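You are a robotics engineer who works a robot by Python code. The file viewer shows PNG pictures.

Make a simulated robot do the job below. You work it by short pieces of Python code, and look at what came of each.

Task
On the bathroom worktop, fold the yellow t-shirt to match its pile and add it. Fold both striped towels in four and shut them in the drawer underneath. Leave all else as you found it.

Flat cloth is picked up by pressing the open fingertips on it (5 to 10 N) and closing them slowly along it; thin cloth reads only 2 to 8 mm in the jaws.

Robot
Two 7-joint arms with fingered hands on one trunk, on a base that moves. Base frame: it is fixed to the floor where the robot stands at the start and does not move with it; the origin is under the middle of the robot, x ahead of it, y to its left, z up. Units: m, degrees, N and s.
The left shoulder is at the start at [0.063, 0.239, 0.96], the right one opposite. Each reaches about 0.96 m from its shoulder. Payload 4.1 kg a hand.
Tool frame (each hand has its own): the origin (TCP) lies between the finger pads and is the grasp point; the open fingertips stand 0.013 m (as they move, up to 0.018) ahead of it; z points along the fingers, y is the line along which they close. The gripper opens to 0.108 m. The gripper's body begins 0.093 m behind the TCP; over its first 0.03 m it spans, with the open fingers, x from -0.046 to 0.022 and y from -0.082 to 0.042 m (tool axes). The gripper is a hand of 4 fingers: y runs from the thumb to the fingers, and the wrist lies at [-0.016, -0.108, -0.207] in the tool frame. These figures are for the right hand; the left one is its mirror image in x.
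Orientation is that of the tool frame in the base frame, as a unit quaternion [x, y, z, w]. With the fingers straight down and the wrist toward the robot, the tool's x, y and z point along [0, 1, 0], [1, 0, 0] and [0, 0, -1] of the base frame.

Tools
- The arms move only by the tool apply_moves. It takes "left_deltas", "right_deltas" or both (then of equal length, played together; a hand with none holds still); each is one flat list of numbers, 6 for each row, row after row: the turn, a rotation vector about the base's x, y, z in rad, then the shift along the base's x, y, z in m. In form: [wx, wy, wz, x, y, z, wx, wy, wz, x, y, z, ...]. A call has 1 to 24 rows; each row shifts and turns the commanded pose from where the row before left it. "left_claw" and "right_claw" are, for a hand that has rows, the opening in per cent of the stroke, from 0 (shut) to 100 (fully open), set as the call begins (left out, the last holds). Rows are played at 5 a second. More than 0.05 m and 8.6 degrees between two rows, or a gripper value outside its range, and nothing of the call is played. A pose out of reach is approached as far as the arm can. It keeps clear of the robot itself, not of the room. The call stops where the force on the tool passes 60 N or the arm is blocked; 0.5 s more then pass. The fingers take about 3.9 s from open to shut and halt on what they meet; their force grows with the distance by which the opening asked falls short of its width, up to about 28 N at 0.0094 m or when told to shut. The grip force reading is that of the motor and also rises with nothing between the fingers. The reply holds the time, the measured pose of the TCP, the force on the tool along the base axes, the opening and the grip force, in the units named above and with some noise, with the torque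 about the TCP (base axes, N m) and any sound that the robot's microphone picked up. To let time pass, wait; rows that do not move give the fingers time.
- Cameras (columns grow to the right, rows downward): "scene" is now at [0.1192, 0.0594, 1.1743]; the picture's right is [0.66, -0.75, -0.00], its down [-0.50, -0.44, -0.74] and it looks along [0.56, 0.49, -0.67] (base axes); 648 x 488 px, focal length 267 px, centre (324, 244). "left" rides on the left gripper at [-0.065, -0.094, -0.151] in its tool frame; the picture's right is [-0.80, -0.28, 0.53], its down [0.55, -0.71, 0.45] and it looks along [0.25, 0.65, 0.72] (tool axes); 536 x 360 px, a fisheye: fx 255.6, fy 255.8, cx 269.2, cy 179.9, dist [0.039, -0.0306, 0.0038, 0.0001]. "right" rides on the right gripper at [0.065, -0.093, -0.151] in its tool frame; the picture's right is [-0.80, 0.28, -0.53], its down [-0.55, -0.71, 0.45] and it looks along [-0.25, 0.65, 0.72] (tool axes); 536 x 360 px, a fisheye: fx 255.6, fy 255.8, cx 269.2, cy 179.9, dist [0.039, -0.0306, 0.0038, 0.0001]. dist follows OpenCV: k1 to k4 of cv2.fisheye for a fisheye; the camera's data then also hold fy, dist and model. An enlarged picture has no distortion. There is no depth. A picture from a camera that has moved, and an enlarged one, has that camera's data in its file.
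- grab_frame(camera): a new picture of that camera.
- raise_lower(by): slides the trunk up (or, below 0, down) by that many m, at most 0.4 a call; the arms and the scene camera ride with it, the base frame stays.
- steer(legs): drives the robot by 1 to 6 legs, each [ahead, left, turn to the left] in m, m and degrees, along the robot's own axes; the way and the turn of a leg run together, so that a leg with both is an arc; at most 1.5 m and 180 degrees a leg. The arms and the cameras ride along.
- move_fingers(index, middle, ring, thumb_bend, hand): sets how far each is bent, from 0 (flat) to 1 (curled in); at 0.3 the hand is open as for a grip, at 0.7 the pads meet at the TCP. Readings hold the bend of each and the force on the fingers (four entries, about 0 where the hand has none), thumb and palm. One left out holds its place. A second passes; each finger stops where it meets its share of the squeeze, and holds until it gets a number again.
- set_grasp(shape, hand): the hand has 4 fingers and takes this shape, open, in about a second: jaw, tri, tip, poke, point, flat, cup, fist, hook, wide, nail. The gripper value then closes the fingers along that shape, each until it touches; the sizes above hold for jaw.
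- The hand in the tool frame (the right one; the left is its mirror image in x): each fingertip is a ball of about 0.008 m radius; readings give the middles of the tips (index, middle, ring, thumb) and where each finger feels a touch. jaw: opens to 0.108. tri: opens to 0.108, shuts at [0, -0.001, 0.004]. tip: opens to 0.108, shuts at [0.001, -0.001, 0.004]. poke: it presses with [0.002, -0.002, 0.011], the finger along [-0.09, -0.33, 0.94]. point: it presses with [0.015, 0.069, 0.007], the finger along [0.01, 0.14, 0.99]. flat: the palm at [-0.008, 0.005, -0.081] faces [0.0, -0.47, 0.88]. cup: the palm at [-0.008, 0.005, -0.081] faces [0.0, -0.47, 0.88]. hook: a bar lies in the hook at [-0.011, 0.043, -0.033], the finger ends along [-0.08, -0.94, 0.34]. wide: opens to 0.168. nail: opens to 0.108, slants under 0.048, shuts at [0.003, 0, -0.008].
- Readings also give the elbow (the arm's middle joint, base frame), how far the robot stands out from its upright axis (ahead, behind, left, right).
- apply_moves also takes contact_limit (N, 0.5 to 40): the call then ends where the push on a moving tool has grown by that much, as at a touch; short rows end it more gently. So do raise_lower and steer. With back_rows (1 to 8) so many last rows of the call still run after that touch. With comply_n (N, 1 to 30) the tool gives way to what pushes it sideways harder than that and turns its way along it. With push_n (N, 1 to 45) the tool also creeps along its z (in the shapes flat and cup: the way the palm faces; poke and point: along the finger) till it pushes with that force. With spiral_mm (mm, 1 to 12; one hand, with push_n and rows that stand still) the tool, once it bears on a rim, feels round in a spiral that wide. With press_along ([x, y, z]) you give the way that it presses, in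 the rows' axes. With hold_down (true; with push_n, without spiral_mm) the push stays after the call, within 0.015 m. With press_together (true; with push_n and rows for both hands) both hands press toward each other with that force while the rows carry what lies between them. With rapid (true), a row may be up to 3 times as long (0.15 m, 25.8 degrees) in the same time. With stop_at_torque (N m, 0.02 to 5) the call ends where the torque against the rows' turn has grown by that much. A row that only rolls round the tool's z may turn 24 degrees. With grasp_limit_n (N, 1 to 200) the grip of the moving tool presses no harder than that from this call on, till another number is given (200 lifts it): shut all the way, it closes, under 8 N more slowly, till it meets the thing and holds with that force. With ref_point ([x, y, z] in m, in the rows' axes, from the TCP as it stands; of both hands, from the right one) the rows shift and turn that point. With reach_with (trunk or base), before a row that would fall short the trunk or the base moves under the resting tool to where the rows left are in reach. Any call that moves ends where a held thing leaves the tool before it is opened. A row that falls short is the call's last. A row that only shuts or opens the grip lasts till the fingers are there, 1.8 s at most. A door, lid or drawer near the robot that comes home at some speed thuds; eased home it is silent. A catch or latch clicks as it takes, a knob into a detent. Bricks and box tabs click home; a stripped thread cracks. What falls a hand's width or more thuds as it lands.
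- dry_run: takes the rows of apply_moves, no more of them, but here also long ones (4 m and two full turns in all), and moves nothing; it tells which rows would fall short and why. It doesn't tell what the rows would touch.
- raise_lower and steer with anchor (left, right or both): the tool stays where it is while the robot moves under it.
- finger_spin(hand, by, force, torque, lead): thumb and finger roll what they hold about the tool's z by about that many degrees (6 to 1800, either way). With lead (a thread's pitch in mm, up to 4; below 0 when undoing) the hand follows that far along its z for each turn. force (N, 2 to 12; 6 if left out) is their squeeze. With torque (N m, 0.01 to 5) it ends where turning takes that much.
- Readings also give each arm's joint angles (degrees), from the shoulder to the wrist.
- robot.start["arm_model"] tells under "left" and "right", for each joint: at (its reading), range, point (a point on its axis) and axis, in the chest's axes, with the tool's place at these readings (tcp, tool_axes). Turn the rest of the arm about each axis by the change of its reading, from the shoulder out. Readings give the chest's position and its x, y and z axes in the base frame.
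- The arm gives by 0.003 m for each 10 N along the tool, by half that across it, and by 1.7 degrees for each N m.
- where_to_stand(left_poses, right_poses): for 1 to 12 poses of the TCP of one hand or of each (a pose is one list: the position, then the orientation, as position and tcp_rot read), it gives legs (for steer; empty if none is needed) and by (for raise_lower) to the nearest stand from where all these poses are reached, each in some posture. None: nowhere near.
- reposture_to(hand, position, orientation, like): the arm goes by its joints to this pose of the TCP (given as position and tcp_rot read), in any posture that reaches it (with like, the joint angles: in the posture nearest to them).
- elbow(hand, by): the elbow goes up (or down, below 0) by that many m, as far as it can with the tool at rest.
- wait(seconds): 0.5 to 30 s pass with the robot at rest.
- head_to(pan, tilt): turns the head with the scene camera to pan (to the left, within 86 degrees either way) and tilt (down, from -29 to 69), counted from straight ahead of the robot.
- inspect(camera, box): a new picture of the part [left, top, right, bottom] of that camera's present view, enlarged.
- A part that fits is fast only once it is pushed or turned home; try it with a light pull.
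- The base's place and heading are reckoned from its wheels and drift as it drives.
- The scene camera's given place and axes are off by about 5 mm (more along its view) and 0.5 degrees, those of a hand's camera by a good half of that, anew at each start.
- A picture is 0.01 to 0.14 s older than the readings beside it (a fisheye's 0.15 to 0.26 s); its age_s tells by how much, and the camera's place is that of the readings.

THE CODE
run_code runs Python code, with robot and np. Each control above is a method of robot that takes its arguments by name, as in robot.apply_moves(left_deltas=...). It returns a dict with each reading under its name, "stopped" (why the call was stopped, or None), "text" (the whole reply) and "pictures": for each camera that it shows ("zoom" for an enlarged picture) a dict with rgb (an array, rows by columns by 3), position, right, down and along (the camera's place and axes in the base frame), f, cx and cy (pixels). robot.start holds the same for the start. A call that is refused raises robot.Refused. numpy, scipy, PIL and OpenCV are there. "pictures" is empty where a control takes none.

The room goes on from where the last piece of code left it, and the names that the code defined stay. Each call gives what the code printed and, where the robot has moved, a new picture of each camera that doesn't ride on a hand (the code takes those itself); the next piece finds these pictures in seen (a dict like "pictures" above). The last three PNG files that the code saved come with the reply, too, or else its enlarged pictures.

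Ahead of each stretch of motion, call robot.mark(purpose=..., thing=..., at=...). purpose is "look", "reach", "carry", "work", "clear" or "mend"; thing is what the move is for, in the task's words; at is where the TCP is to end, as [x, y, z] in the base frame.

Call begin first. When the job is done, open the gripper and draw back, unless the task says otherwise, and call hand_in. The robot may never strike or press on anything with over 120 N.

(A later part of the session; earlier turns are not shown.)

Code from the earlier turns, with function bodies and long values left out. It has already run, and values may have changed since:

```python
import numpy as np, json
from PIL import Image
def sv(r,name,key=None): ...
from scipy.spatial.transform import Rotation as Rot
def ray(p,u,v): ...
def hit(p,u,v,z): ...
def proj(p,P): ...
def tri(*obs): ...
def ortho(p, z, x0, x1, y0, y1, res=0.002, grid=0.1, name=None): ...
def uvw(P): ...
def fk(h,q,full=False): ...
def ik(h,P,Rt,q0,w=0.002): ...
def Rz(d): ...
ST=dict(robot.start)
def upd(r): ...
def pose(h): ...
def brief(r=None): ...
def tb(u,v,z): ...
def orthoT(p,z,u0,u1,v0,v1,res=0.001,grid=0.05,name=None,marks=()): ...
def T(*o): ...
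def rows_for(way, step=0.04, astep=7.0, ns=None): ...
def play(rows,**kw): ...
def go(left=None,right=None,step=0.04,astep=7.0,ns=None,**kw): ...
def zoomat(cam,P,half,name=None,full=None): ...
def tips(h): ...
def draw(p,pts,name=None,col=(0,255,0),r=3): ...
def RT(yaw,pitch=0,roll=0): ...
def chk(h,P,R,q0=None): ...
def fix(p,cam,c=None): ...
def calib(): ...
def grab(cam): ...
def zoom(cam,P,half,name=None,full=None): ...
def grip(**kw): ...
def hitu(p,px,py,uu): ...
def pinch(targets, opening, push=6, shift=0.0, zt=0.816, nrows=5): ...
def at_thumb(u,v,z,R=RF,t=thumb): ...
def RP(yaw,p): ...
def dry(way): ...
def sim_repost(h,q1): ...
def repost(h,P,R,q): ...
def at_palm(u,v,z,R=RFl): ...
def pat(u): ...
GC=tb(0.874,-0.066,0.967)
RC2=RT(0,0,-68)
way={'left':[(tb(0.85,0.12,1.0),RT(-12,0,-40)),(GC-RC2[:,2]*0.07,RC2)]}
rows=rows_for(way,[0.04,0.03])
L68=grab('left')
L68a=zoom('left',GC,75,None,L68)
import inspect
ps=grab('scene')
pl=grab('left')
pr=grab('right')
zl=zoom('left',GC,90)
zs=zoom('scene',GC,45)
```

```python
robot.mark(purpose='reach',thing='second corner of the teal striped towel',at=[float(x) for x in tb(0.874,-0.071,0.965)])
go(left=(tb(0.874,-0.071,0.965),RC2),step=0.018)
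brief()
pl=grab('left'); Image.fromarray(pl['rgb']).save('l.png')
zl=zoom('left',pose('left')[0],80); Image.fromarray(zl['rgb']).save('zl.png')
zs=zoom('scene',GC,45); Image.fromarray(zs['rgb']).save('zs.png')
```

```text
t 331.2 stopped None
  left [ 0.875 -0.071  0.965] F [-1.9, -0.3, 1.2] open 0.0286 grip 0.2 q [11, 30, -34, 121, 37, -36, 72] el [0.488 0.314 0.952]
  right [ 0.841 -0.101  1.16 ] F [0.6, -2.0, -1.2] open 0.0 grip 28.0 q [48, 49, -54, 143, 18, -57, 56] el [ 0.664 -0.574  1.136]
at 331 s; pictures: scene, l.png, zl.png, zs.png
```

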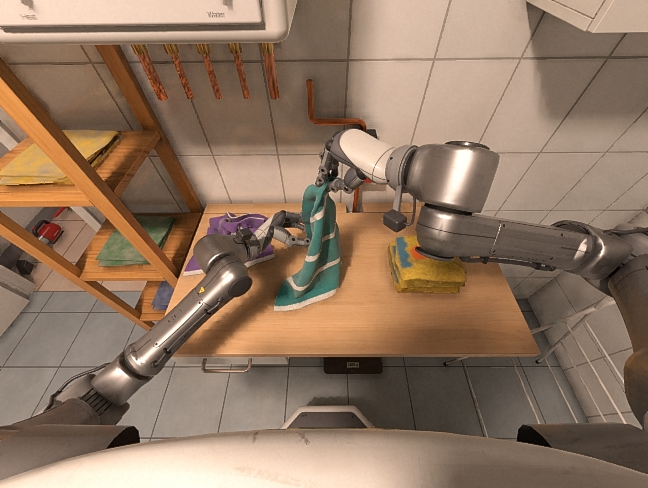

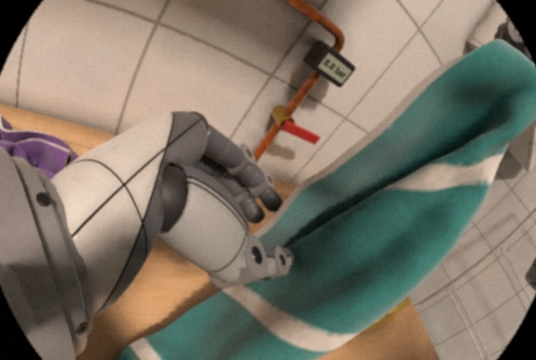

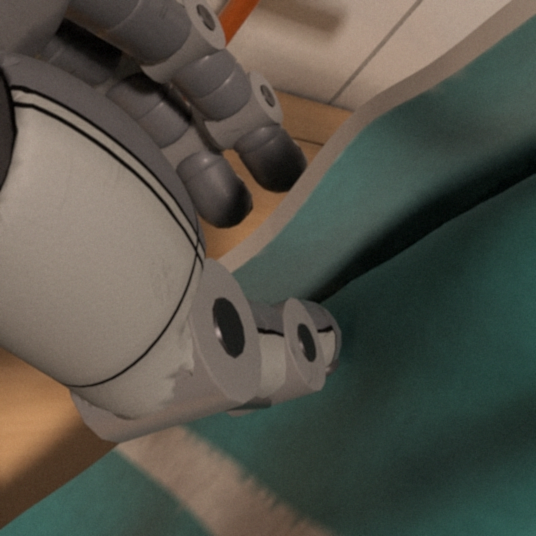

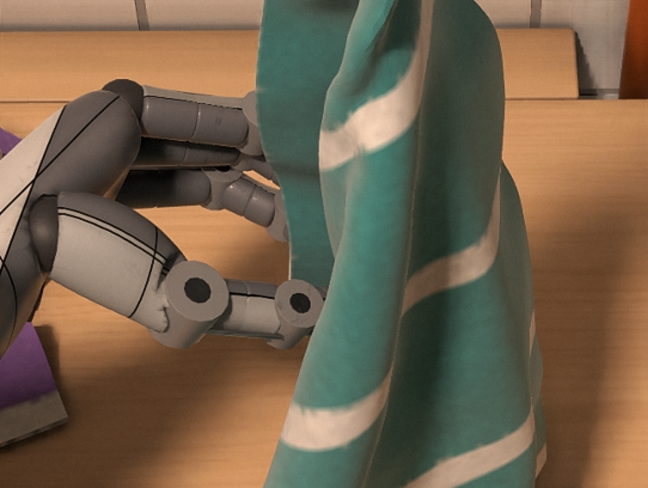

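```python
r=grip(left=0,n=4)
brief(); print(r['left_fingertips'], {k:v for k,v in r.items() if 'left' in k and ('finger' in k or 'touch' in k)})
pl=grab('left'); Image.fromarray(pl['rgb']).save('l.png')
zl=zoom('left',pose('left')[0],80); Image.fromarray(zl['rgb']).save('zl.png')
zs=zoom('scene',GC,45); Image.fromarray(zs['rgb']).save('zs.png')
```

```text
t 334.3 stopped None
  left [ 0.875 -0.071  0.965] F [-1.8, -0.4, 1.3] open 0.0 grip 28.1 q [11, 30, -34, 121, 37, -36, 72] el [0.488 0.314 0.952]
  right [ 0.841 -0.101  1.16 ] F [0.6, -2.0, -1.3] open 0.0 grip 27.7 q [48, 49, -54, 143, 18, -57, 56] el [ 0.664 -0.574  1.136]
[[-0.0102, 0.0051, 0.0052], [0.0067, 0.0046, 0.0062], [0.0266, -0.0004, 0.0005], [-0.0008, -0.0067, 0.0038]] {'left_finger forces': [0.0, 0.1, 0.0, 0.0, 0.0, 0.0], 'left_fingertips': [[-0.0102, 0.0051, 0.0052], [0.0067, 0.0046, 0.0062], [0.0266, -0.0004, 0.0005], [-0.0008, -0.0067, 0.0038]]}
at 334 s; pictures: scene, l.png, zl.png, zs.png
```

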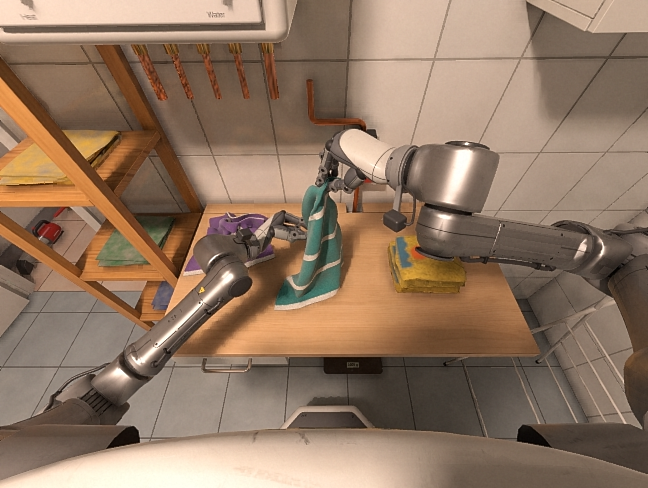

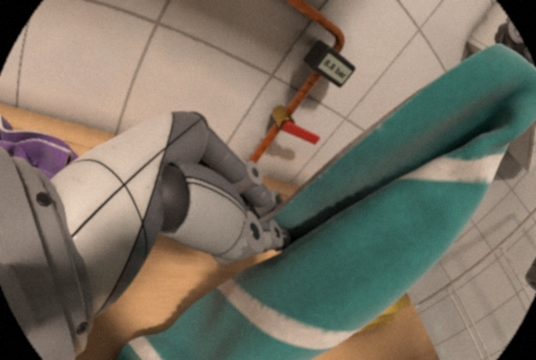

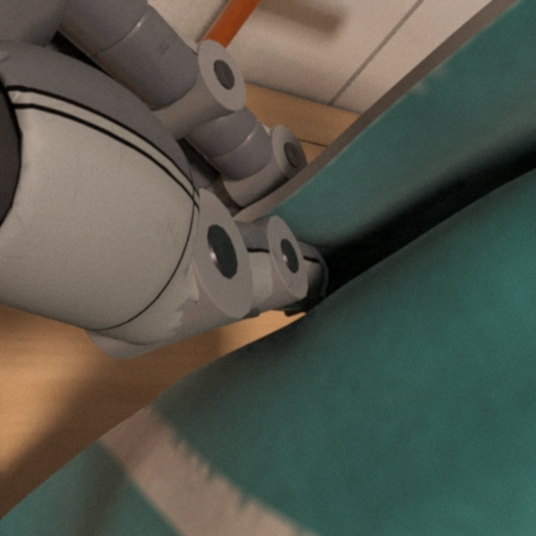

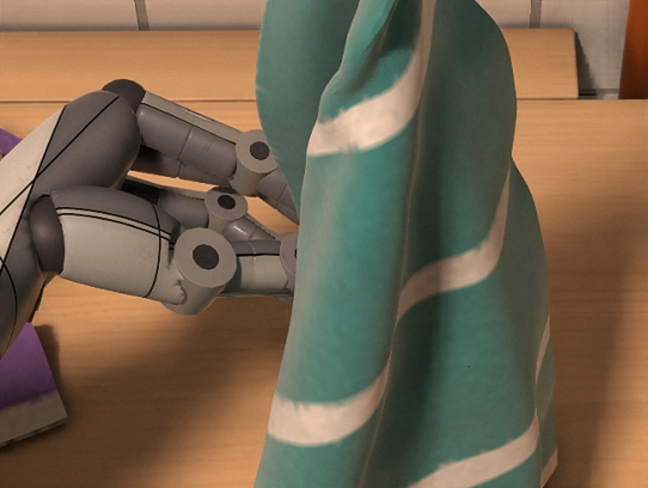

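```python
print({k:v for k,v in ST.items() if 'stand' in k or 'base' in k or 'chest' in k or 'extent' in k})
PR0,RR0=pose('right'); PL0,RL0=pose('left')
from scipy.spatial.transform import Slerp
def sl(Ra,Rb,t): return Slerp([0,1],Rot.from_matrix([Ra,Rb]))(t).as_matrix()
RLs=RT(-12,40,-10); RRs=RT(12,40,0)
r0=uvw(PR0); l0=uvw(PL0)
r1=np.array([0.85,-0.215,1.20]); 
wl=[];wr=[]
ql=qr=None
for t in (0.25,0.5,0.75,1.0):
    rr=r0+(r1-r0)*t
    phi=np.radians(81*(1-t)); d=0.197+0.018*t
    ll=rr+np.array([(l0[0]-r0[0])*(1-t),d*np.cos(phi),-d*np.sin(phi)])
    wl.append((tb(*ll),sl(RL0,RLs,t))); wr.append((tb(*rr),sl(RR0,RRs,t)))
    ql=chk('left',*wl[-1],ql); qr=chk('right',*wr[-1],qr)
dry({'left':wl,'right':wr})
```

```text
{'stands out': [0.61, 0.29, 0.49, 0.55], 'chest position': [0.3329, 0.0483, 1.28], 'chest axes': [[0.9025, 0.4306, -0.0033], [-0.4306, 0.9025, 0.0], [0.003, 0.0014, 1.0]]}
left [ 0.869 -0.031  0.994] q [9, 34, -31, 128, 26, -42, 70] err 0.0 0.0 elbow [0.479 0.334 0.963] wrist [0.739 0.146 1.076]
right [ 0.843 -0.13   1.17 ] q [78, 66, -92, 143, -7, -53, 100] err 0.0 0.1 elbow [ 0.68  -0.608  1.318] wrist [ 0.69  -0.274  1.273]
left [ 8.620e-01 -1.000e-03  1.046e+00] q [11, 37, -31, 137, 15, -52, 68] err 0.0 0.0 elbow [0.49  0.352 0.979] wrist [0.71  0.15  1.139]
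right [ 0.845 -0.158  1.18 ] q [122, 58, -144, 143, -23, -63, 143] err 0.0 0.1 elbow [ 0.676 -0.516  1.514] wrist [ 0.67  -0.278  1.278]
left [0.856 0.011 1.117] q [37, 65, -60, 143, -7, -56, 102] err 0.0 0.1 elbow [0.58  0.452 1.162] wrist [0.681 0.134 1.211]
right [ 0.848 -0.187  1.19 ] q [123, 60, -146, 143, -21, -66, 145] err 0.015 3.4 elbow [ 0.664 -0.528  1.518] wrist [ 0.675 -0.29   1.281]
left [0.85 0.   1.2 ] q [121, 66, -146, 143, -26, -64, 151] err 0.014 3.6 elbow [0.647 0.356 1.505] wrist [0.673 0.109 1.28 ]
right [ 0.85  -0.215  1.2  ] q [123, 63, -146, 143, -18, -68, 144] err 0.03 6.2 elbow [ 0.655 -0.544  1.513] wrist [ 0.68  -0.3    1.283]
left hand would fall short: row 4 (row 4: joint 3, 4 at its end (1 is at the shoulder); short by 0.034 m and 7.0 degrees; another posture of the arm reaches the last pose; with reach_with the robot looks for a place from which the rows are in reach)
right hand would fall short: row 3, 4 (row 3: joint 3, 4 at its end (1 is at the shoulder); short by 0.023 m and 7.0 degrees; the last pose is in reach with the trunk moved by -0.05 m; with reach_with the robot looks for a place from which the rows are in reach)
left fingertips at the last pose, as now bent (base frame): [[0.774, 0.358, 1.201], [0.772, 0.375, 1.197], [0.763, 0.394, 1.196], [0.763, 0.365, 1.192]]
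right fingertips at the last pose, as now bent (base frame): [[0.855, 0.184, 1.198], [0.869, 0.167, 1.197], [0.875, 0.152, 1.2], [0.853, 0.17, 1.19]]
at 334 s; pictures: scene
```

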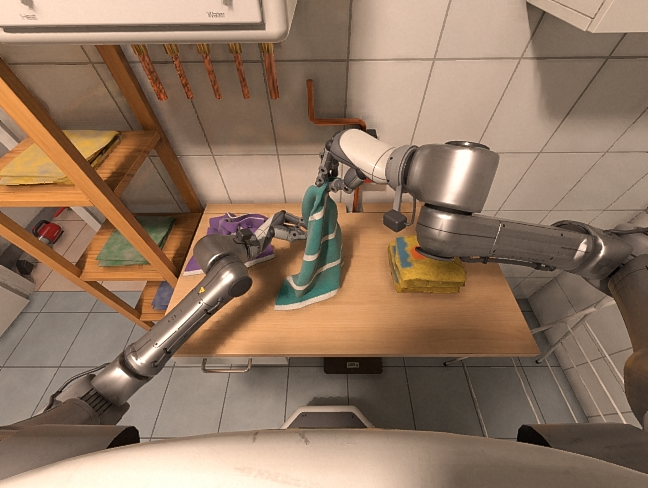

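```python
def chk2(h,P,R,q0=None,du=0,dv=0,dz=0):
    C=np.array(ST['chest axes']).T; c=np.array(ST['chest position'])+tb(du,dv,dz)
    q,e,er=ik(h,C.T@(P-c),C.T@R,q0 if q0 is not None else ST[h+'_joint angles'])
    pts=fk(h,q,True)[2]@C.T+c
    print(h,uvw(P),'q',q.round().astype(int).tolist(),'err',round(e,3),round(er,1),'elbow',uvw(pts[3]),'wrist',uvw(pts[5]))
    return q
print(uvw(ST['chest position']))
off=dict(du=-0.20,dv=0.08)
ql=chk2('left',PL0,RL0,**off); qr=chk2('right',PR0,RR0,**off)
RLs=RT(-12,45,-10); RRs=RT(12,45,0)
r1=np.array([0.78,-0.16,1.20]); wl=[];wr=[]
for t in (0.25,0.5,0.75,1.0):
    rr=r0+(r1-r0)*t
    phi=np.radians(81*(1-t)); d=0.197+0.018*t
    ll=rr+np.array([(l0[0]-r0[0])*(1-t),d*np.cos(phi),-d*np.sin(phi)])
    wl.append((tb(*ll),sl(RL0,RLs,t))); wr.append((tb(*rr),sl(RR0,RRs,t)))
    ql=chk2('left',*wl[-1],ql,**off); qr=chk2('right',*wr[-1],qr,**off)
print('touchdown')
for (u,z,p) in ((0.68,1.19,45),(0.76,1.1,40),(0.86,1.01,30),(0.76,0.93,20),(0.67,0.83,0)):
    ql=chk2('left',tb(u,0.06,z),RT(-10,p,0),ql,**off); qr=chk2('right',tb(u,-0.16,z),RT(10,p,0),qr,**off)
print([ (j['range']) for j in robot.start['arm_model']['left']['joints']] if 'joints' in robot.start['arm_model']['left'] else robot.start['arm_model']['left'])
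```

```text
[ 0.321 -0.1    1.28 ]
left [ 0.875 -0.071  0.965] q [40, 19, -37, 80, 57, -27, 58] err 0.0 0.0 elbow [0.466 0.293 1.018] wrist [0.767 0.128 1.026]
right [ 0.841 -0.101  1.16 ] q [61, 57, -59, 110, 46, -24, 36] err 0.0 0.0 elbow [ 0.484 -0.516  1.224] wrist [ 0.714 -0.266  1.267]
left [ 0.851 -0.017  0.994] q [33, 22, -33, 95, 35, -36, 62] err 0.0 0.0 elbow [0.429 0.323 0.995] wrist [0.719 0.159 1.072]
right [ 0.826 -0.116  1.17 ] q [52, 55, -49, 116, 29, -36, 47] err 0.0 0.0 elbow [ 0.466 -0.518  1.177] wrist [ 0.671 -0.261  1.268]
left [0.828 0.026 1.046] q [30, 26, -31, 108, 20, -44, 61] err 0.0 0.0 elbow [0.412 0.351 0.994] wrist [0.669 0.177 1.131]
right [ 0.81  -0.131  1.18 ] q [46, 52, -45, 121, 16, -47, 55] err 0.0 0.0 elbow [ 0.454 -0.514  1.145] wrist [ 0.631 -0.251  1.269]
left [0.804 0.052 1.117] q [31, 30, -32, 119, 9, -54, 59] err 0.0 0.0 elbow [0.419 0.371 1.01 ] wrist [0.621 0.175 1.198]
right [ 0.795 -0.145  1.19 ] q [43, 49, -43, 126, 6, -58, 61] err 0.0 0.0 elbow [ 0.449 -0.505  1.122] wrist [ 0.596 -0.238  1.269]
left [0.78  0.055 1.2  ] q [38, 32, -35, 127, 0, -66, 54] err 0.0 0.0 elbow [0.454 0.375 1.044] wrist [0.577 0.151 1.266]
right [ 0.78 -0.16  1.2 ] q [42, 47, -42, 130, -3, -69, 64] err 0.0 0.0 elbow [ 0.449 -0.493  1.105] wrist [ 0.565 -0.222  1.27 ]
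touchdown
left [0.68 0.06 1.19] q [36, 27, -45, 142, -18, -91, 52] err 0.0 0.0 elbow [0.444 0.347 1.018] wrist [0.463 0.115 1.26 ]
right [ 0.68 -0.16  1.19] q [25, -22, -8, 143, -17, -85, -12] err 0.007 1.3 elbow [ 0.348 -0.102  0.967] wrist [ 0.47  -0.207  1.262]
left [0.76 0.06 1.1 ] q [32, 29, -44, 125, -15, -73, 56] err 0.0 0.0 elbow [0.419 0.362 1.004] wrist [0.55  0.113 1.189]
right [ 0.76 -0.16  1.1 ] q [20, -19, -2, 128, -8, -70, -12] err 0.0 0.0 elbow [ 0.331 -0.127  0.948] wrist [ 0.55  -0.213  1.189]
left [0.86 0.06 1.01] q [37, 26, -44, 101, -5, -60, 55] err 0.0 0.0 elbow [0.45  0.339 1.019] wrist [0.669 0.11  1.135]
right [ 0.86 -0.16  1.01] q [29, -14, 5, 103, -6, -62, -9] err 0.0 0.0 elbow [ 0.384 -0.155  0.963] wrist [ 0.669 -0.21   1.135]
left [0.76 0.06 0.93] q [27, 27, -48, 112, -6, -69, 56] err 0.0 0.0 elbow [0.392 0.356 0.982] wrist [0.593 0.106 1.087]
right [ 0.76 -0.16  0.93] q [14, -18, -1, 112, -9, -69, -12] err 0.0 0.0 elbow [ 0.301 -0.137  0.934] wrist [ 0.593 -0.206  1.088]
left [0.67 0.06 0.83] q [22, 26, -52, 112, 5, -80, 54] err 0.0 0.0 elbow [0.36  0.353 0.963] wrist [0.566 0.095 1.037]
right [ 0.67 -0.16  0.83] q [7, -20, -3, 110, -14, -80, -12] err 0.0 0.0 elbow [ 0.256 -0.125  0.927] wrist [ 0.566 -0.195  1.037]
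{'at': [-19.14, 87.31, 37.67, 132.85, 79.73, -75.53, 37.39], 'range': [[-66.0, 170.0], [-23.0, 147.0], [-147.0, 147.0], [2.0, 144.0], [-164.0, 164.0], [-115.0, 115.0], [-172.0, 172.0]], 'point': [[0.0668, 0.1635, 0.0009], [0.0597, 0.2367, 0.0022], [0.0469, 0.3508, -0.0009], [0.0465, 0.6206, 0.0024], [0.1444, 0.5835, 0.0369], [0.347, 0.5022, 0.1205], [0.3803, 0.5023, 0.0768]], 'axis': [[0.001, -0.9547, -0.2977], [0.9458, 0.0976, -0.3099], [0.1114, -0.9934, 0.0271], [0.3363, 0.012, -0.9417], [-0.7614, 0.5919, -0.2644], [-0.4854, -0.7908, -0.3728], [-0.6064, -0.0027, 0.7952]], 'slides': [False, False, False, False, False, False, False], 'tcp': [0.4563, 0.4868, -0.0859], 'tool_axes': [[0.0032, 1.0, 0.0059], [1.0, -0.0033, 0.0057], [0.0057, 0.0059, -1.0]]}
at 334 s; pictures: none, as the robot has not moved
```

```python
robot.mark(purpose='work',thing='teal striped towel',at=[float(x) for x in tb(0.77,0.06,1.20)])
r=upd(robot.steer(legs=[[-0.20,0.08,0]],anchor='both')); brief()
print(r['text'][:300]); print(uvw(ST['chest position']))
PR0,RR0=pose('right'); PL0,RL0=pose('left'); r0=uvw(PR0); l0=uvw(PL0)
RLs=RT(-12,35,-10); RRs=RT(12,35,0)
r1=np.array([0.77,-0.16,1.20]); wl=[];wr=[]
for t in (0.25,0.5,0.75,1.0):
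    rr=r0+(r1-r0)*t
    phi=np.radians(81*(1-t)); d=0.197+0.015*t
    ll=rr+np.array([(l0[0]-r0[0])*(1-t),d*np.cos(phi),-d*np.sin(phi)])
    wl.append((tb(*ll),sl(RL0,RLs,t))); wr.append((tb(*rr),sl(RR0,RRs,t)))
if not r['stopped'] and ST['left_grip_force']>22 and ST['right_grip_force']>22:
    go(left=wl,right=wr,step=0.03,astep=6); brief()
ps=grab('scene')
zs=zoom('scene',tb(0.77,-0.05,1.05),110); Image.fromarray(zs['rgb']).save('zs.png')
pl=grab('left'); Image.fromarray(pl['rgb']).save('l.png')
pr=grab('right'); Image.fromarray(pr['rgb']).save('r.png')
```

```text
t 340.1 stopped None
  left [ 0.874 -0.074  0.965] F [-1.4, 0.1, 0.7] open 0.0 grip 28.1 q [40, 20, -38, 81, 55, -27, 61] el [0.465 0.296 1.018]
  right [ 0.84  -0.105  1.16 ] F [0.3, -1.0, -1.0] open 0.0 grip 28.5 q [60, 58, -58, 111, 46, -25, 36] el [ 0.477 -0.519  1.224]
clock: 340.1
left_position: [0.8203, 0.3109, 0.9649]
left_tcp_rot: [0.442, 0.7, -0.299, 0.475]
left_contact_force: [-1.4, 0.1, 0.7]
left_moment: [0.0, -0.3, 0.18]
left_opening: 0.0
left_grip_force: 28.1
left_shape: jaw
left_bend: [0.7, 0.7, 0.72, 0.7]
left_finger forces: [0.0, 0.0, 0.1, 0.0, 0.0, 0.
[ 0.122 -0.023  1.28 ]
t 343.8 stopped None
  left [0.77  0.052 1.2  ] F [-1.1, -0.6, 0.4] open 0.0 grip 28.1 q [47, 40, -39, 130, 13, -76, 62] el [0.484 0.404 1.105]
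  right [ 0.769 -0.158  1.2  ] F [1.7, -0.9, -1.4] open 0.0 grip 27.8 q [50, 52, -46, 133, 12, -77, 68] el [ 0.468 -0.507  1.164]
at 346 s; pictures: scene, zs.png, l.png, r.png
```

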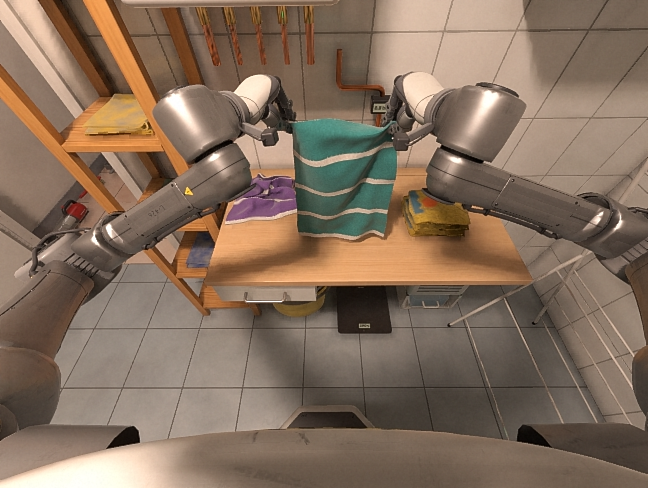

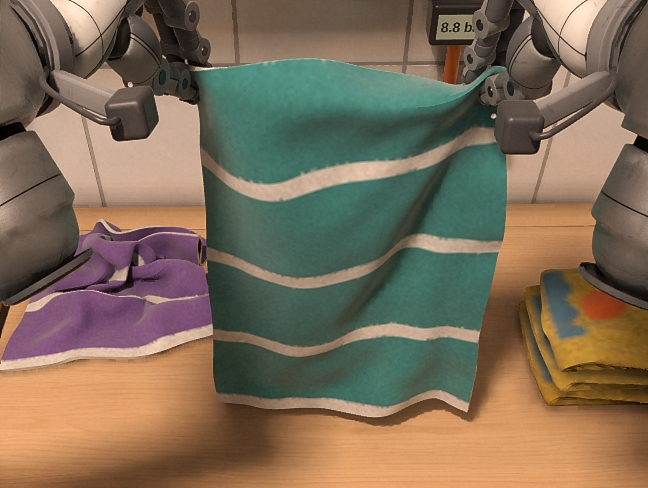

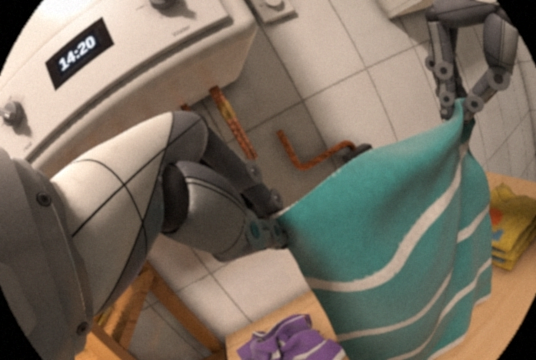

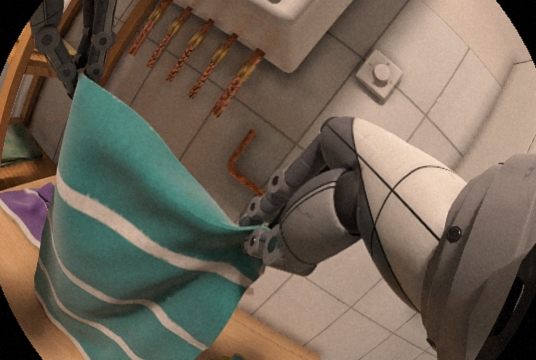

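```python
za=zoom('left',pose('right')[0],45); Image.fromarray(za['rgb']).save('za.png')
zb=zoom('right',pose('right')[0],60); Image.fromarray(zb['rgb']).save('zb.png')
zc=zoom('right',pose('left')[0],40); Image.fromarray(zc['rgb']).save('zc.png')
for px in ((217,402),(469,411),(380,417),(430,398)):
    print(px, uvw(hitu(zs,*px,0.77)), uvw(hit(zs,*px,0.803)))
for px in ((207,253),(501,246),(213,338),(478,337),(201,155),(492,135)):
    print(px, uvw(hitu(zs,*px,0.77)))
```

```text
(217, 402) [0.77  0.059 0.845] [0.804 0.065 0.803]
(469, 411) [ 0.77  -0.208  0.825] [ 0.788 -0.214  0.803]
(380, 417) [ 0.77  -0.114  0.816] [ 0.78  -0.115  0.803]
(430, 398) [ 0.77  -0.163  0.848] [ 0.807 -0.173  0.803]
(207, 253) [0.77  0.051 1.044]
(501, 246) [ 0.77  -0.197  1.048]
(213, 338) [0.77  0.055 0.941]
(478, 337) [ 0.77  -0.197  0.938]
(201, 155) [0.77  0.047 1.137]
(492, 135) [ 0.77  -0.169  1.151]
at 346 s; pictures: za.png, zb.png, zc.png
```

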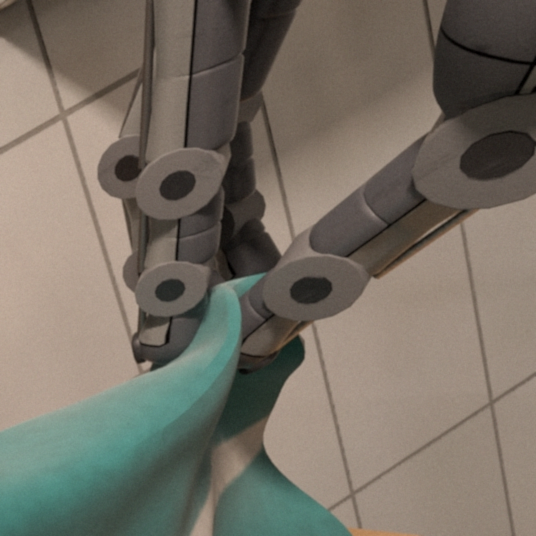

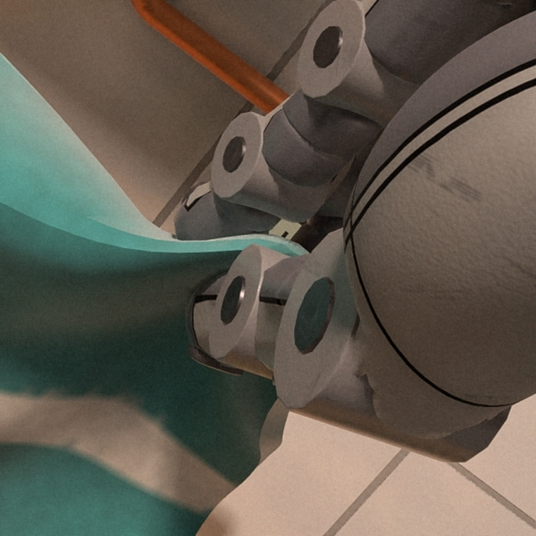

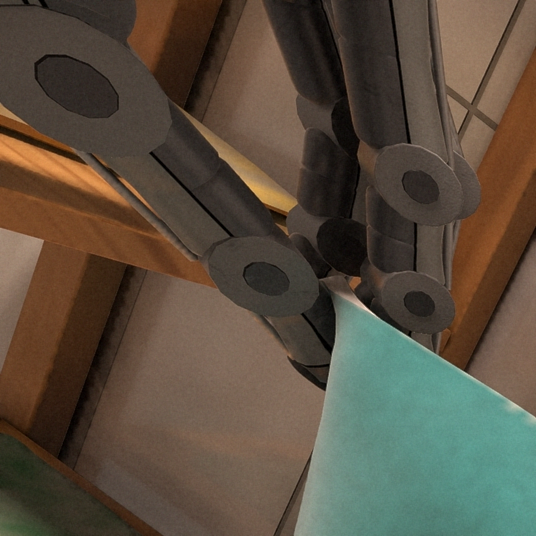

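```python
zd=zoom('left',tb(0.78,-0.21,0.82),45); Image.fromarray(zd['rgb']).save('zd.png')
ze=zoom('right',tb(0.78,0.06,0.83),45); Image.fromarray(ze['rgb']).save('ze.png')
zf=zoom('scene',tb(0.78,-0.07,0.83),60); Image.fromarray(zf['rgb']).save('zf.png')
```

```text
at 346 s; pictures: zd.png, ze.png, zf.png
```

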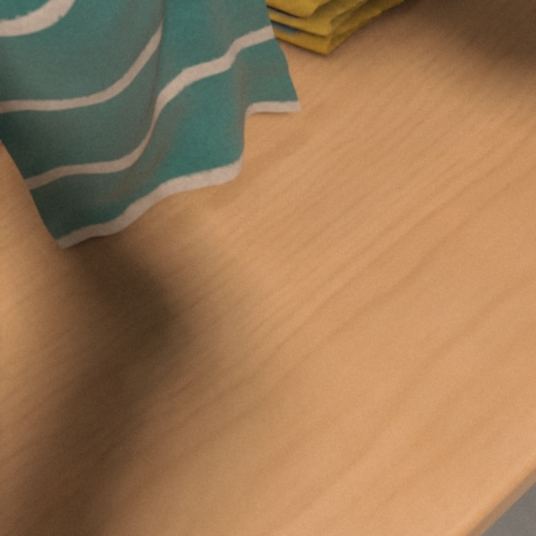

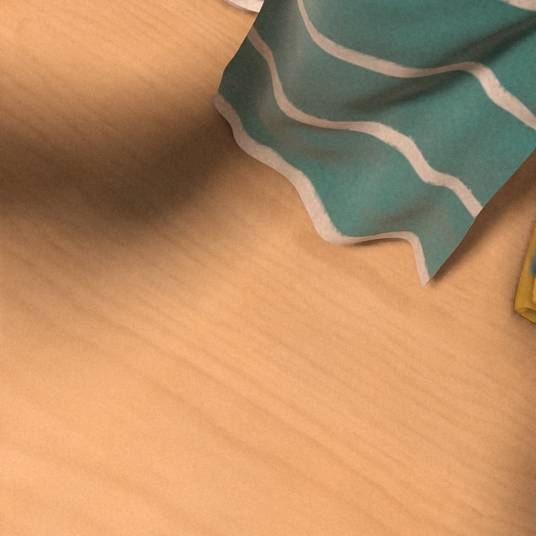

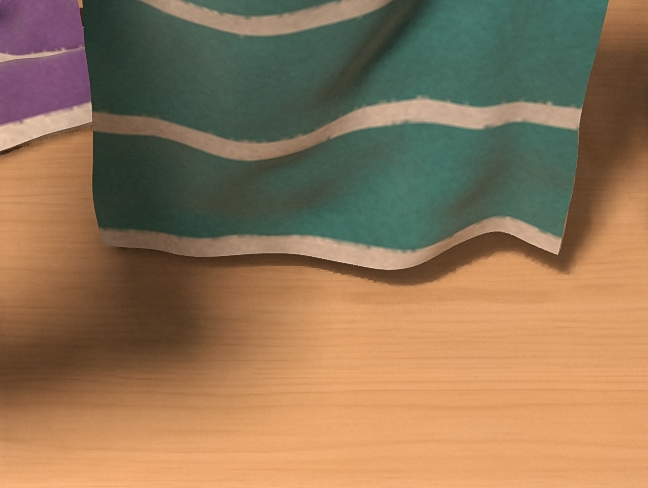

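```python
print(T((zd,60,247),(ze,214,103),(zf,101,246)))
print(T((zd,300,110),(ze,425,286),(zf,559,254)))
print(T((zd,240,174),(ze,330,243),(zf,395,269)))
print(T((zd,247,113),(ze,408,238),(zf,500,230)))
print(T((zd,30,187),(ze,250,36),(zf,93,132)))
print(T((zd,274,38),(ze,476,217),(zf,580,130)))
print(uvw(tips('left')[3]),uvw(tips('right')[3]))
```

```text
(array([0.803, 0.065, 0.803]), [0.0002, 0.0002, 0.0002])
(array([ 0.766, -0.203,  0.838]), [0.0003, 0.0005, 0.0003])
(array([ 0.758, -0.112,  0.836]), [0.0019, 0.0015, 0.0032])
(array([ 0.784, -0.169,  0.838]), [0.0007, 0.0021, 0.0024])
(array([0.801, 0.059, 0.907]), [0.0012, 0.0011, 0.0013])
(array([ 0.769, -0.197,  0.937]), [0.0005, 0.001, 0.0006])
[0.766 0.051 1.193] [ 0.761 -0.16   1.191]
at 346 s; pictures: none, as the robot has not moved
```

```python
vl,vr=0.059,-0.163
def W(u,zl,p,dz=0.033,du=0.0): return (tb(u,vl,zl),RT(-12,p,-10)),(tb(u+du,vr,zl-dz),RT(8,p,0))
pts=[W(0.72,1.218,30),W(0.675,1.218,25),W(0.70,1.198,27),W(0.80,1.10,32),W(0.92,0.985,35)]
wl=[p[0] for p in pts]; wr=[p[1] for p in pts]
dry({'left':wl,'right':wr})
robot.mark(purpose='work',thing='teal striped towel',at=[float(x) for x in wl[-1][0]])
go(left=wl,right=wr,step=[0.025,0.018,0.012,0.024,0.024]); brief()
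ps=grab('scene')
zs=zoom('scene',tb(0.80,-0.06,0.85),80); Image.fromarray(zs['rgb']).save('zs.png')
orthoT(zs,0.805,0.60,1.0,-0.30,0.15,res=0.0007,name='o.png')
pl=grab('left'); Image.fromarray(pl['rgb']).save('l.png')
```

```text
every row is in reach
left fingertips at the last pose, as now bent (base frame): [[0.813, 0.442, 0.986], [0.811, 0.46, 0.981], [0.801, 0.477, 0.981], [0.802, 0.448, 0.979]]
right fingertips at the last pose, as now bent (base frame): [[0.898, 0.261, 0.95], [0.911, 0.243, 0.948], [0.915, 0.227, 0.952], [0.893, 0.246, 0.943]]
t 351.5 stopped None
  left [0.92  0.058 0.985] F [0.1, -2.8, 0.1] open 0.0 grip 28.4 q [34, 19, -31, 88, 3, -38, 40] el [0.437 0.299 0.995]
  right [ 0.919 -0.161  0.951] F [-0.4, 1.0, 1.5] open 0.0 grip 27.8 q [30, 15, -27, 85, -12, -40, 40] el [ 0.41  -0.329  0.972]
at 352 s; pictures: scene, zs.png, o.png, l.png
```

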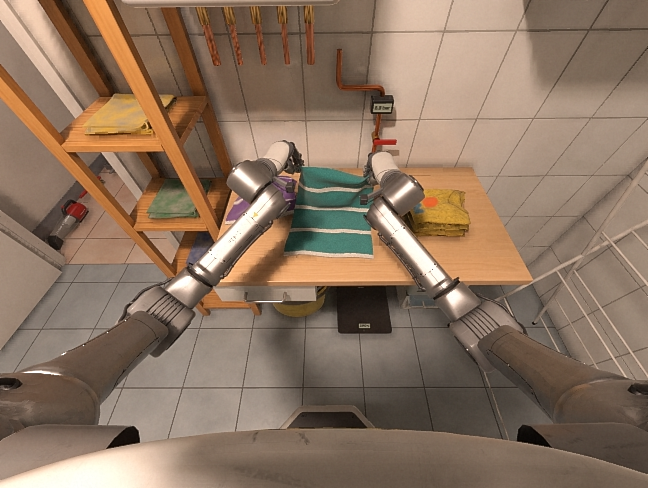

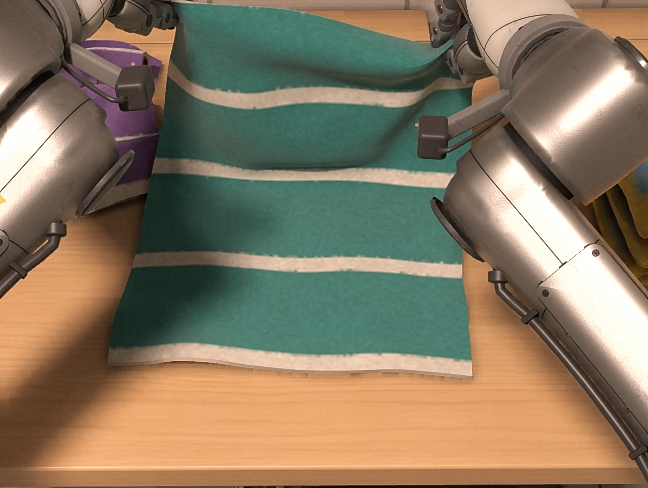

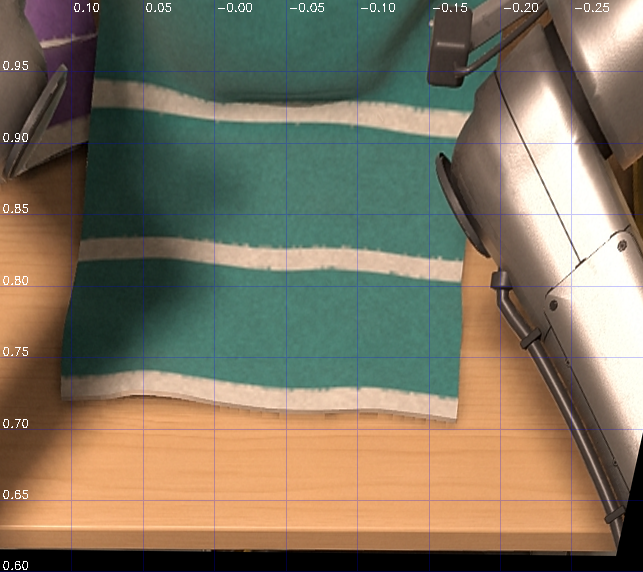

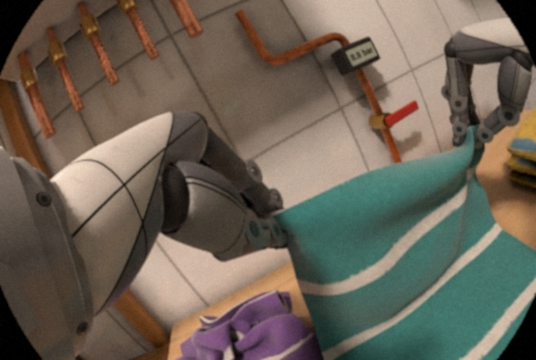

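```python
wl=[(tb(0.85,0.074,0.955),RT(-14,36,-10)),(tb(0.79,0.087,0.905),RT(-15,37,-10)),(tb(0.742,0.096,0.845),RT(-15,38,-10))]
wr=[(tb(0.857,-0.148,0.929),RT(6,36,0)),(tb(0.803,-0.137,0.889),RT(4,37,0)),(tb(0.760,-0.129,0.842),RT(3,38,0))]
dry({'left':wl,'right':wr})
robot.mark(purpose='work',thing='teal striped towel',at=[float(x) for x in wl[-1][0]])
go(left=wl,right=wr,step=0.02); brief()
ps=grab('scene')
zs=zoom('scene',tb(0.80,-0.03,0.82),70); Image.fromarray(zs['rgb']).save('zs.png')
pl=grab('left'); Image.fromarray(pl['rgb']).save('l.png')
pr=grab('right'); Image.fromarray(pr['rgb']).save('r.png')
```

```text
every row is in reach
left fingertips at the last pose, as now bent (base frame): [[0.636, 0.398, 0.847], [0.635, 0.417, 0.842], [0.625, 0.434, 0.842], [0.625, 0.406, 0.839]]
right fingertips at the last pose, as now bent (base frame): [[0.741, 0.221, 0.841], [0.753, 0.202, 0.84], [0.756, 0.186, 0.843], [0.736, 0.207, 0.834]]
t 355.2 stopped None
  left [0.742 0.096 0.846] F [2.0, -4.5, 0.5] open 0.0 grip 28.2 q [3, 19, -30, 101, -12, -20, 38] el [0.239 0.325 0.915]
  right [ 0.759 -0.129  0.843] F [-1.1, 3.8, 0.3] open 0.0 grip 27.4 q [7, 12, -35, 93, -49, -37, 68] el [ 0.259 -0.325  0.908]
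at 355 s; pictures: scene, zs.png, l.png, r.png
```

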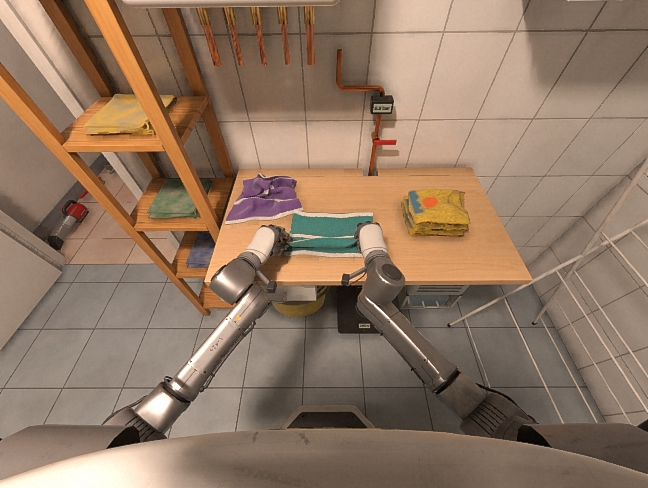

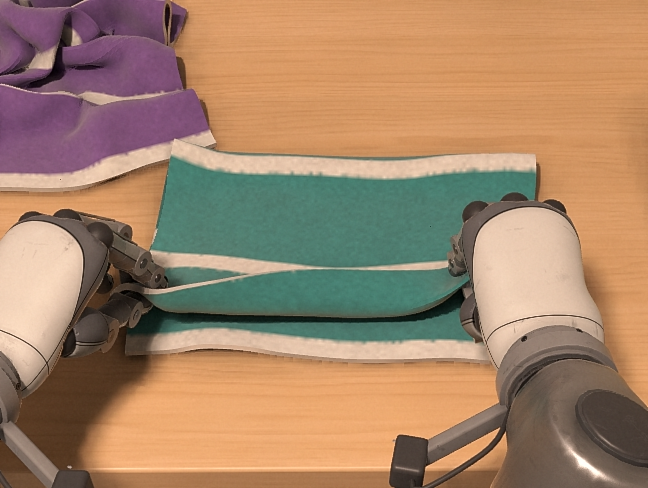

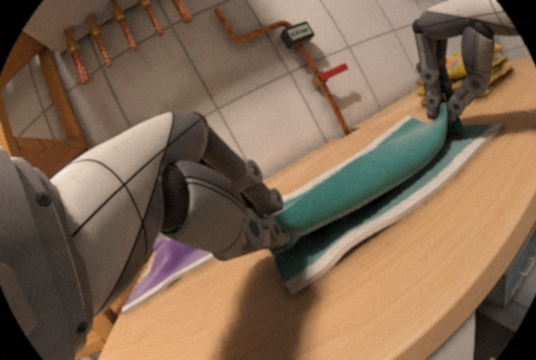

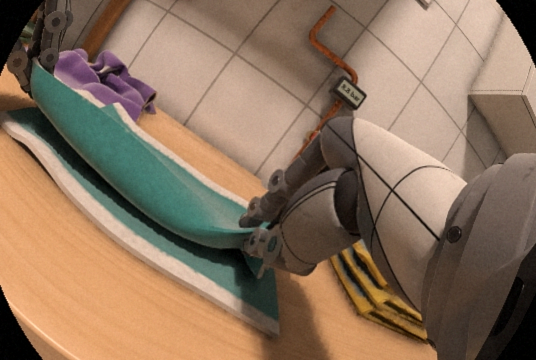

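```python
go(left=(tb(0.729,0.099,0.827),RT(-15,38,-10)),right=(tb(0.750,-0.120,0.824),RT(3,38,0)),step=0.012); brief()
ps=grab('scene')
zs=zoom('scene',tb(0.80,-0.03,0.82),70); Image.fromarray(zs['rgb']).save('zs.png')
za=zoom('left',pose('right')[0],55); Image.fromarray(za['rgb']).save('za.png')
zb=zoom('right',pose('right')[0],90); Image.fromarray(zb['rgb']).save('zb.png')
print(np.array([uvw(t) for t in tips('right')]))
print(np.array([uvw(t) for t in tips('left')]))
```

```text
t 356.1 stopped None
  left [0.729 0.099 0.828] F [0.8, -1.9, 1.7] open 0.0 grip 28.4 q [1, 18, -30, 100, -13, -18, 37] el [0.222 0.32  0.911]
  right [ 0.75  -0.121  0.825] F [1.7, 0.0, 4.1] open 0.0 grip 27.8 q [6, 12, -36, 90, -55, -36, 73] el [ 0.252 -0.32   0.906]
[[ 0.753 -0.111  0.824]
 [ 0.757 -0.133  0.821]
 [ 0.751 -0.148  0.824]
 [ 0.742 -0.122  0.815]]
[[0.732 0.088 0.829]
 [0.739 0.104 0.824]
 [0.739 0.124 0.824]
 [0.725 0.098 0.82 ]]
at 356 s; pictures: scene, zs.png, za.png, zb.png
```

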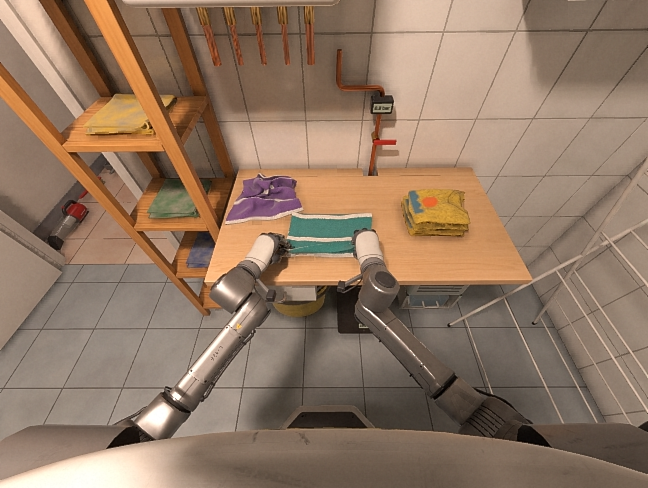

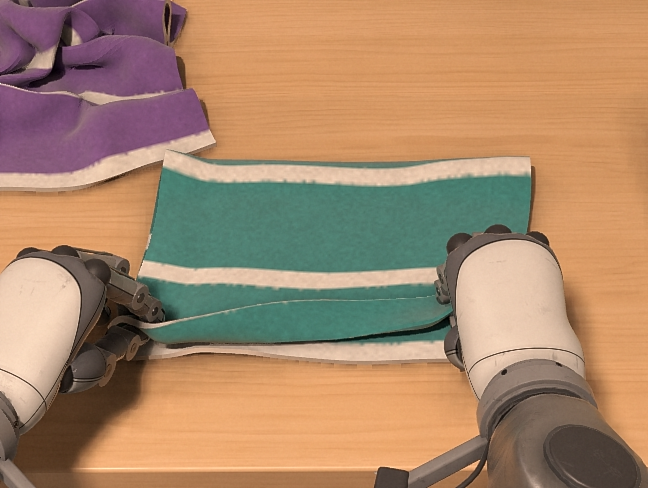

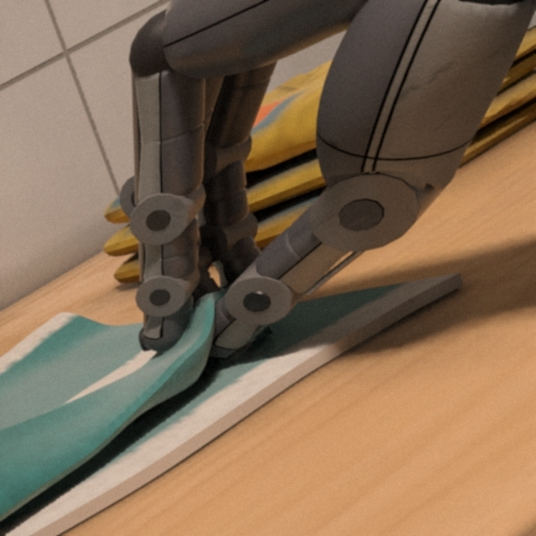

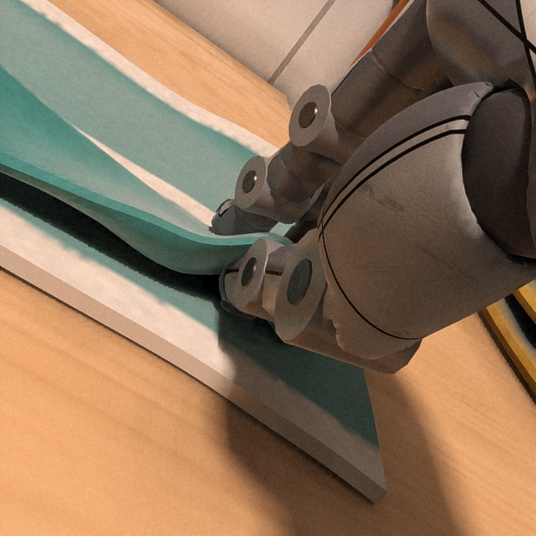

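```python
robot.mark(purpose='clear',thing='teal striped towel',at=[float(x) for x in tb(0.742,-0.12,0.834)])
go(right=(tb(0.742,-0.120,0.834),RT(0,8,0)),astep=5,right_claw=32); brief()
ps=grab('scene')
zs=zoom('scene',tb(0.80,-0.03,0.82),70); Image.fromarray(zs['rgb']).save('zs.png')
za=zoom('left',pose('right')[0],55); Image.fromarray(za['rgb']).save('za.png')
zb=zoom('right',pose('right')[0],90); Image.fromarray(zb['rgb']).save('zb.png')
print(np.array([uvw(t) for t in tips('right')]))
```

```text
t 358.7 stopped None
  left [0.728 0.099 0.827] F [0.0, -0.5, 0.7] open 0.0 grip 27.9 q [1, 18, -30, 100, -12, -18, 38] el [0.223 0.322 0.912]
  right [ 0.744 -0.12   0.833] F [-0.6, 0.9, 0.6] open 0.0348 grip 0.1 q [19, 13, -38, 100, -10, -73, 47] el [ 0.337 -0.321  0.931]
[[ 0.768 -0.111  0.833]
 [ 0.769 -0.13   0.833]
 [ 0.768 -0.148  0.836]
 [ 0.718 -0.122  0.826]]
at 359 s; pictures: scene, zs.png, za.png, zb.png
```

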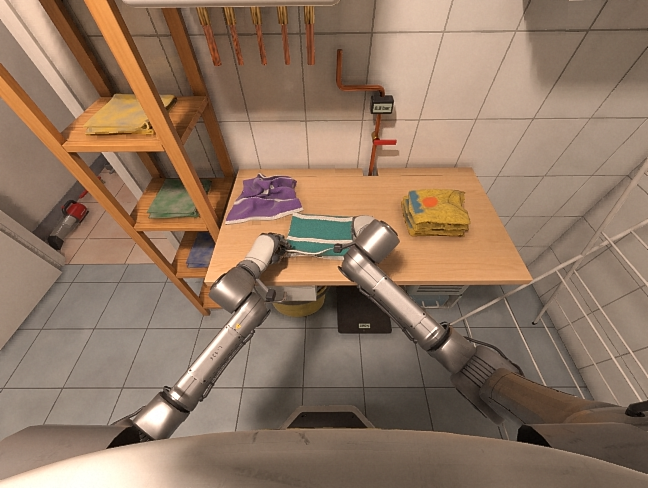

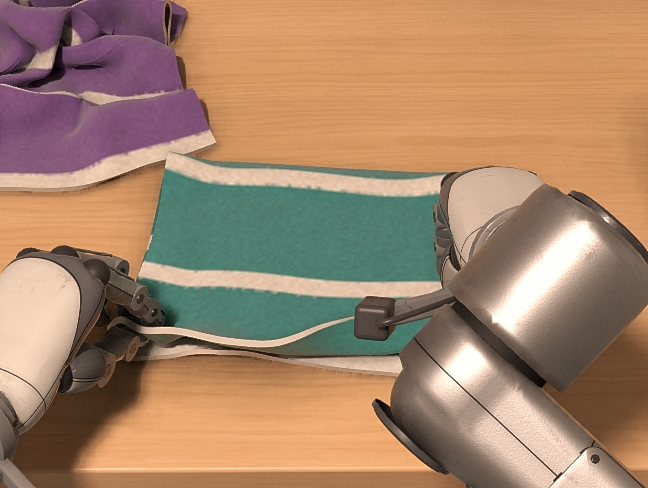

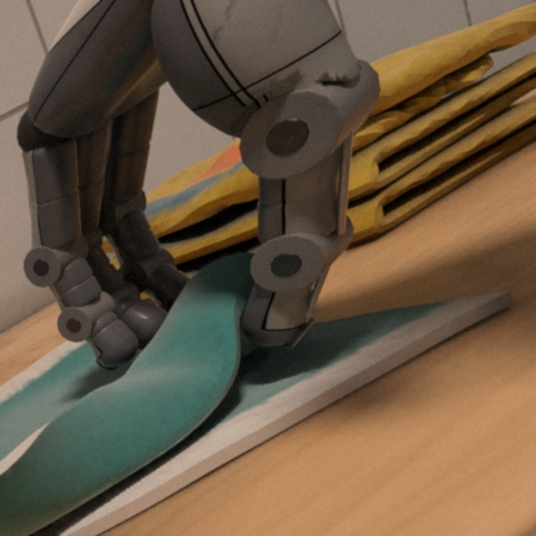

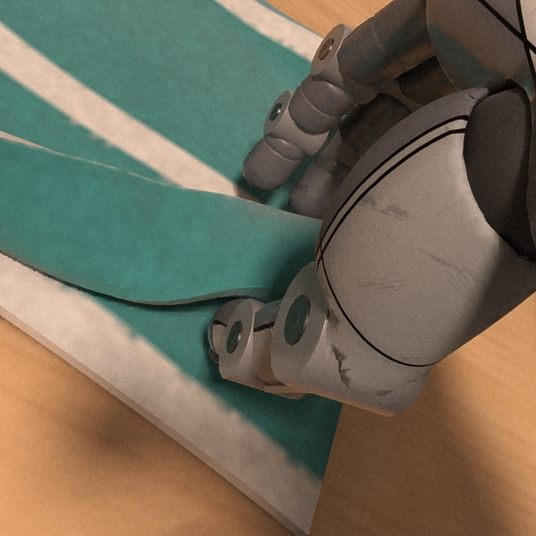

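```python
go(right=[(tb(0.70,-0.122,0.835),RT(0,8,0)),(tb(0.655,-0.124,0.838),RT(0,8,0)),(tb(0.635,-0.135,0.89),RT(5,15,0))],step=0.018); brief()
ps=grab('scene')
zs=zoom('scene',tb(0.80,-0.03,0.82),70); Image.fromarray(zs['rgb']).save('zs.png')
za=zoom('right',pose('left')[0],55); Image.fromarray(za['rgb']).save('za.png')
pr=grab('right'); Image.fromarray(pr['rgb']).save('r.png')
```

```text
t 361.2 stopped None
  left [0.728 0.099 0.827] F [0.3, -0.3, 1.0] open 0.0 grip 28.4 q [1, 18, -30, 100, -12, -18, 38] el [0.223 0.322 0.912]
  right [ 0.635 -0.135  0.89 ] F [0.6, -0.3, -2.6] open 0.0348 grip 0.1 q [6, 19, -43, 125, -17, -78, 43] el [ 0.25  -0.363  0.915]
at 361 s; pictures: scene, zs.png, za.png, r.png
```

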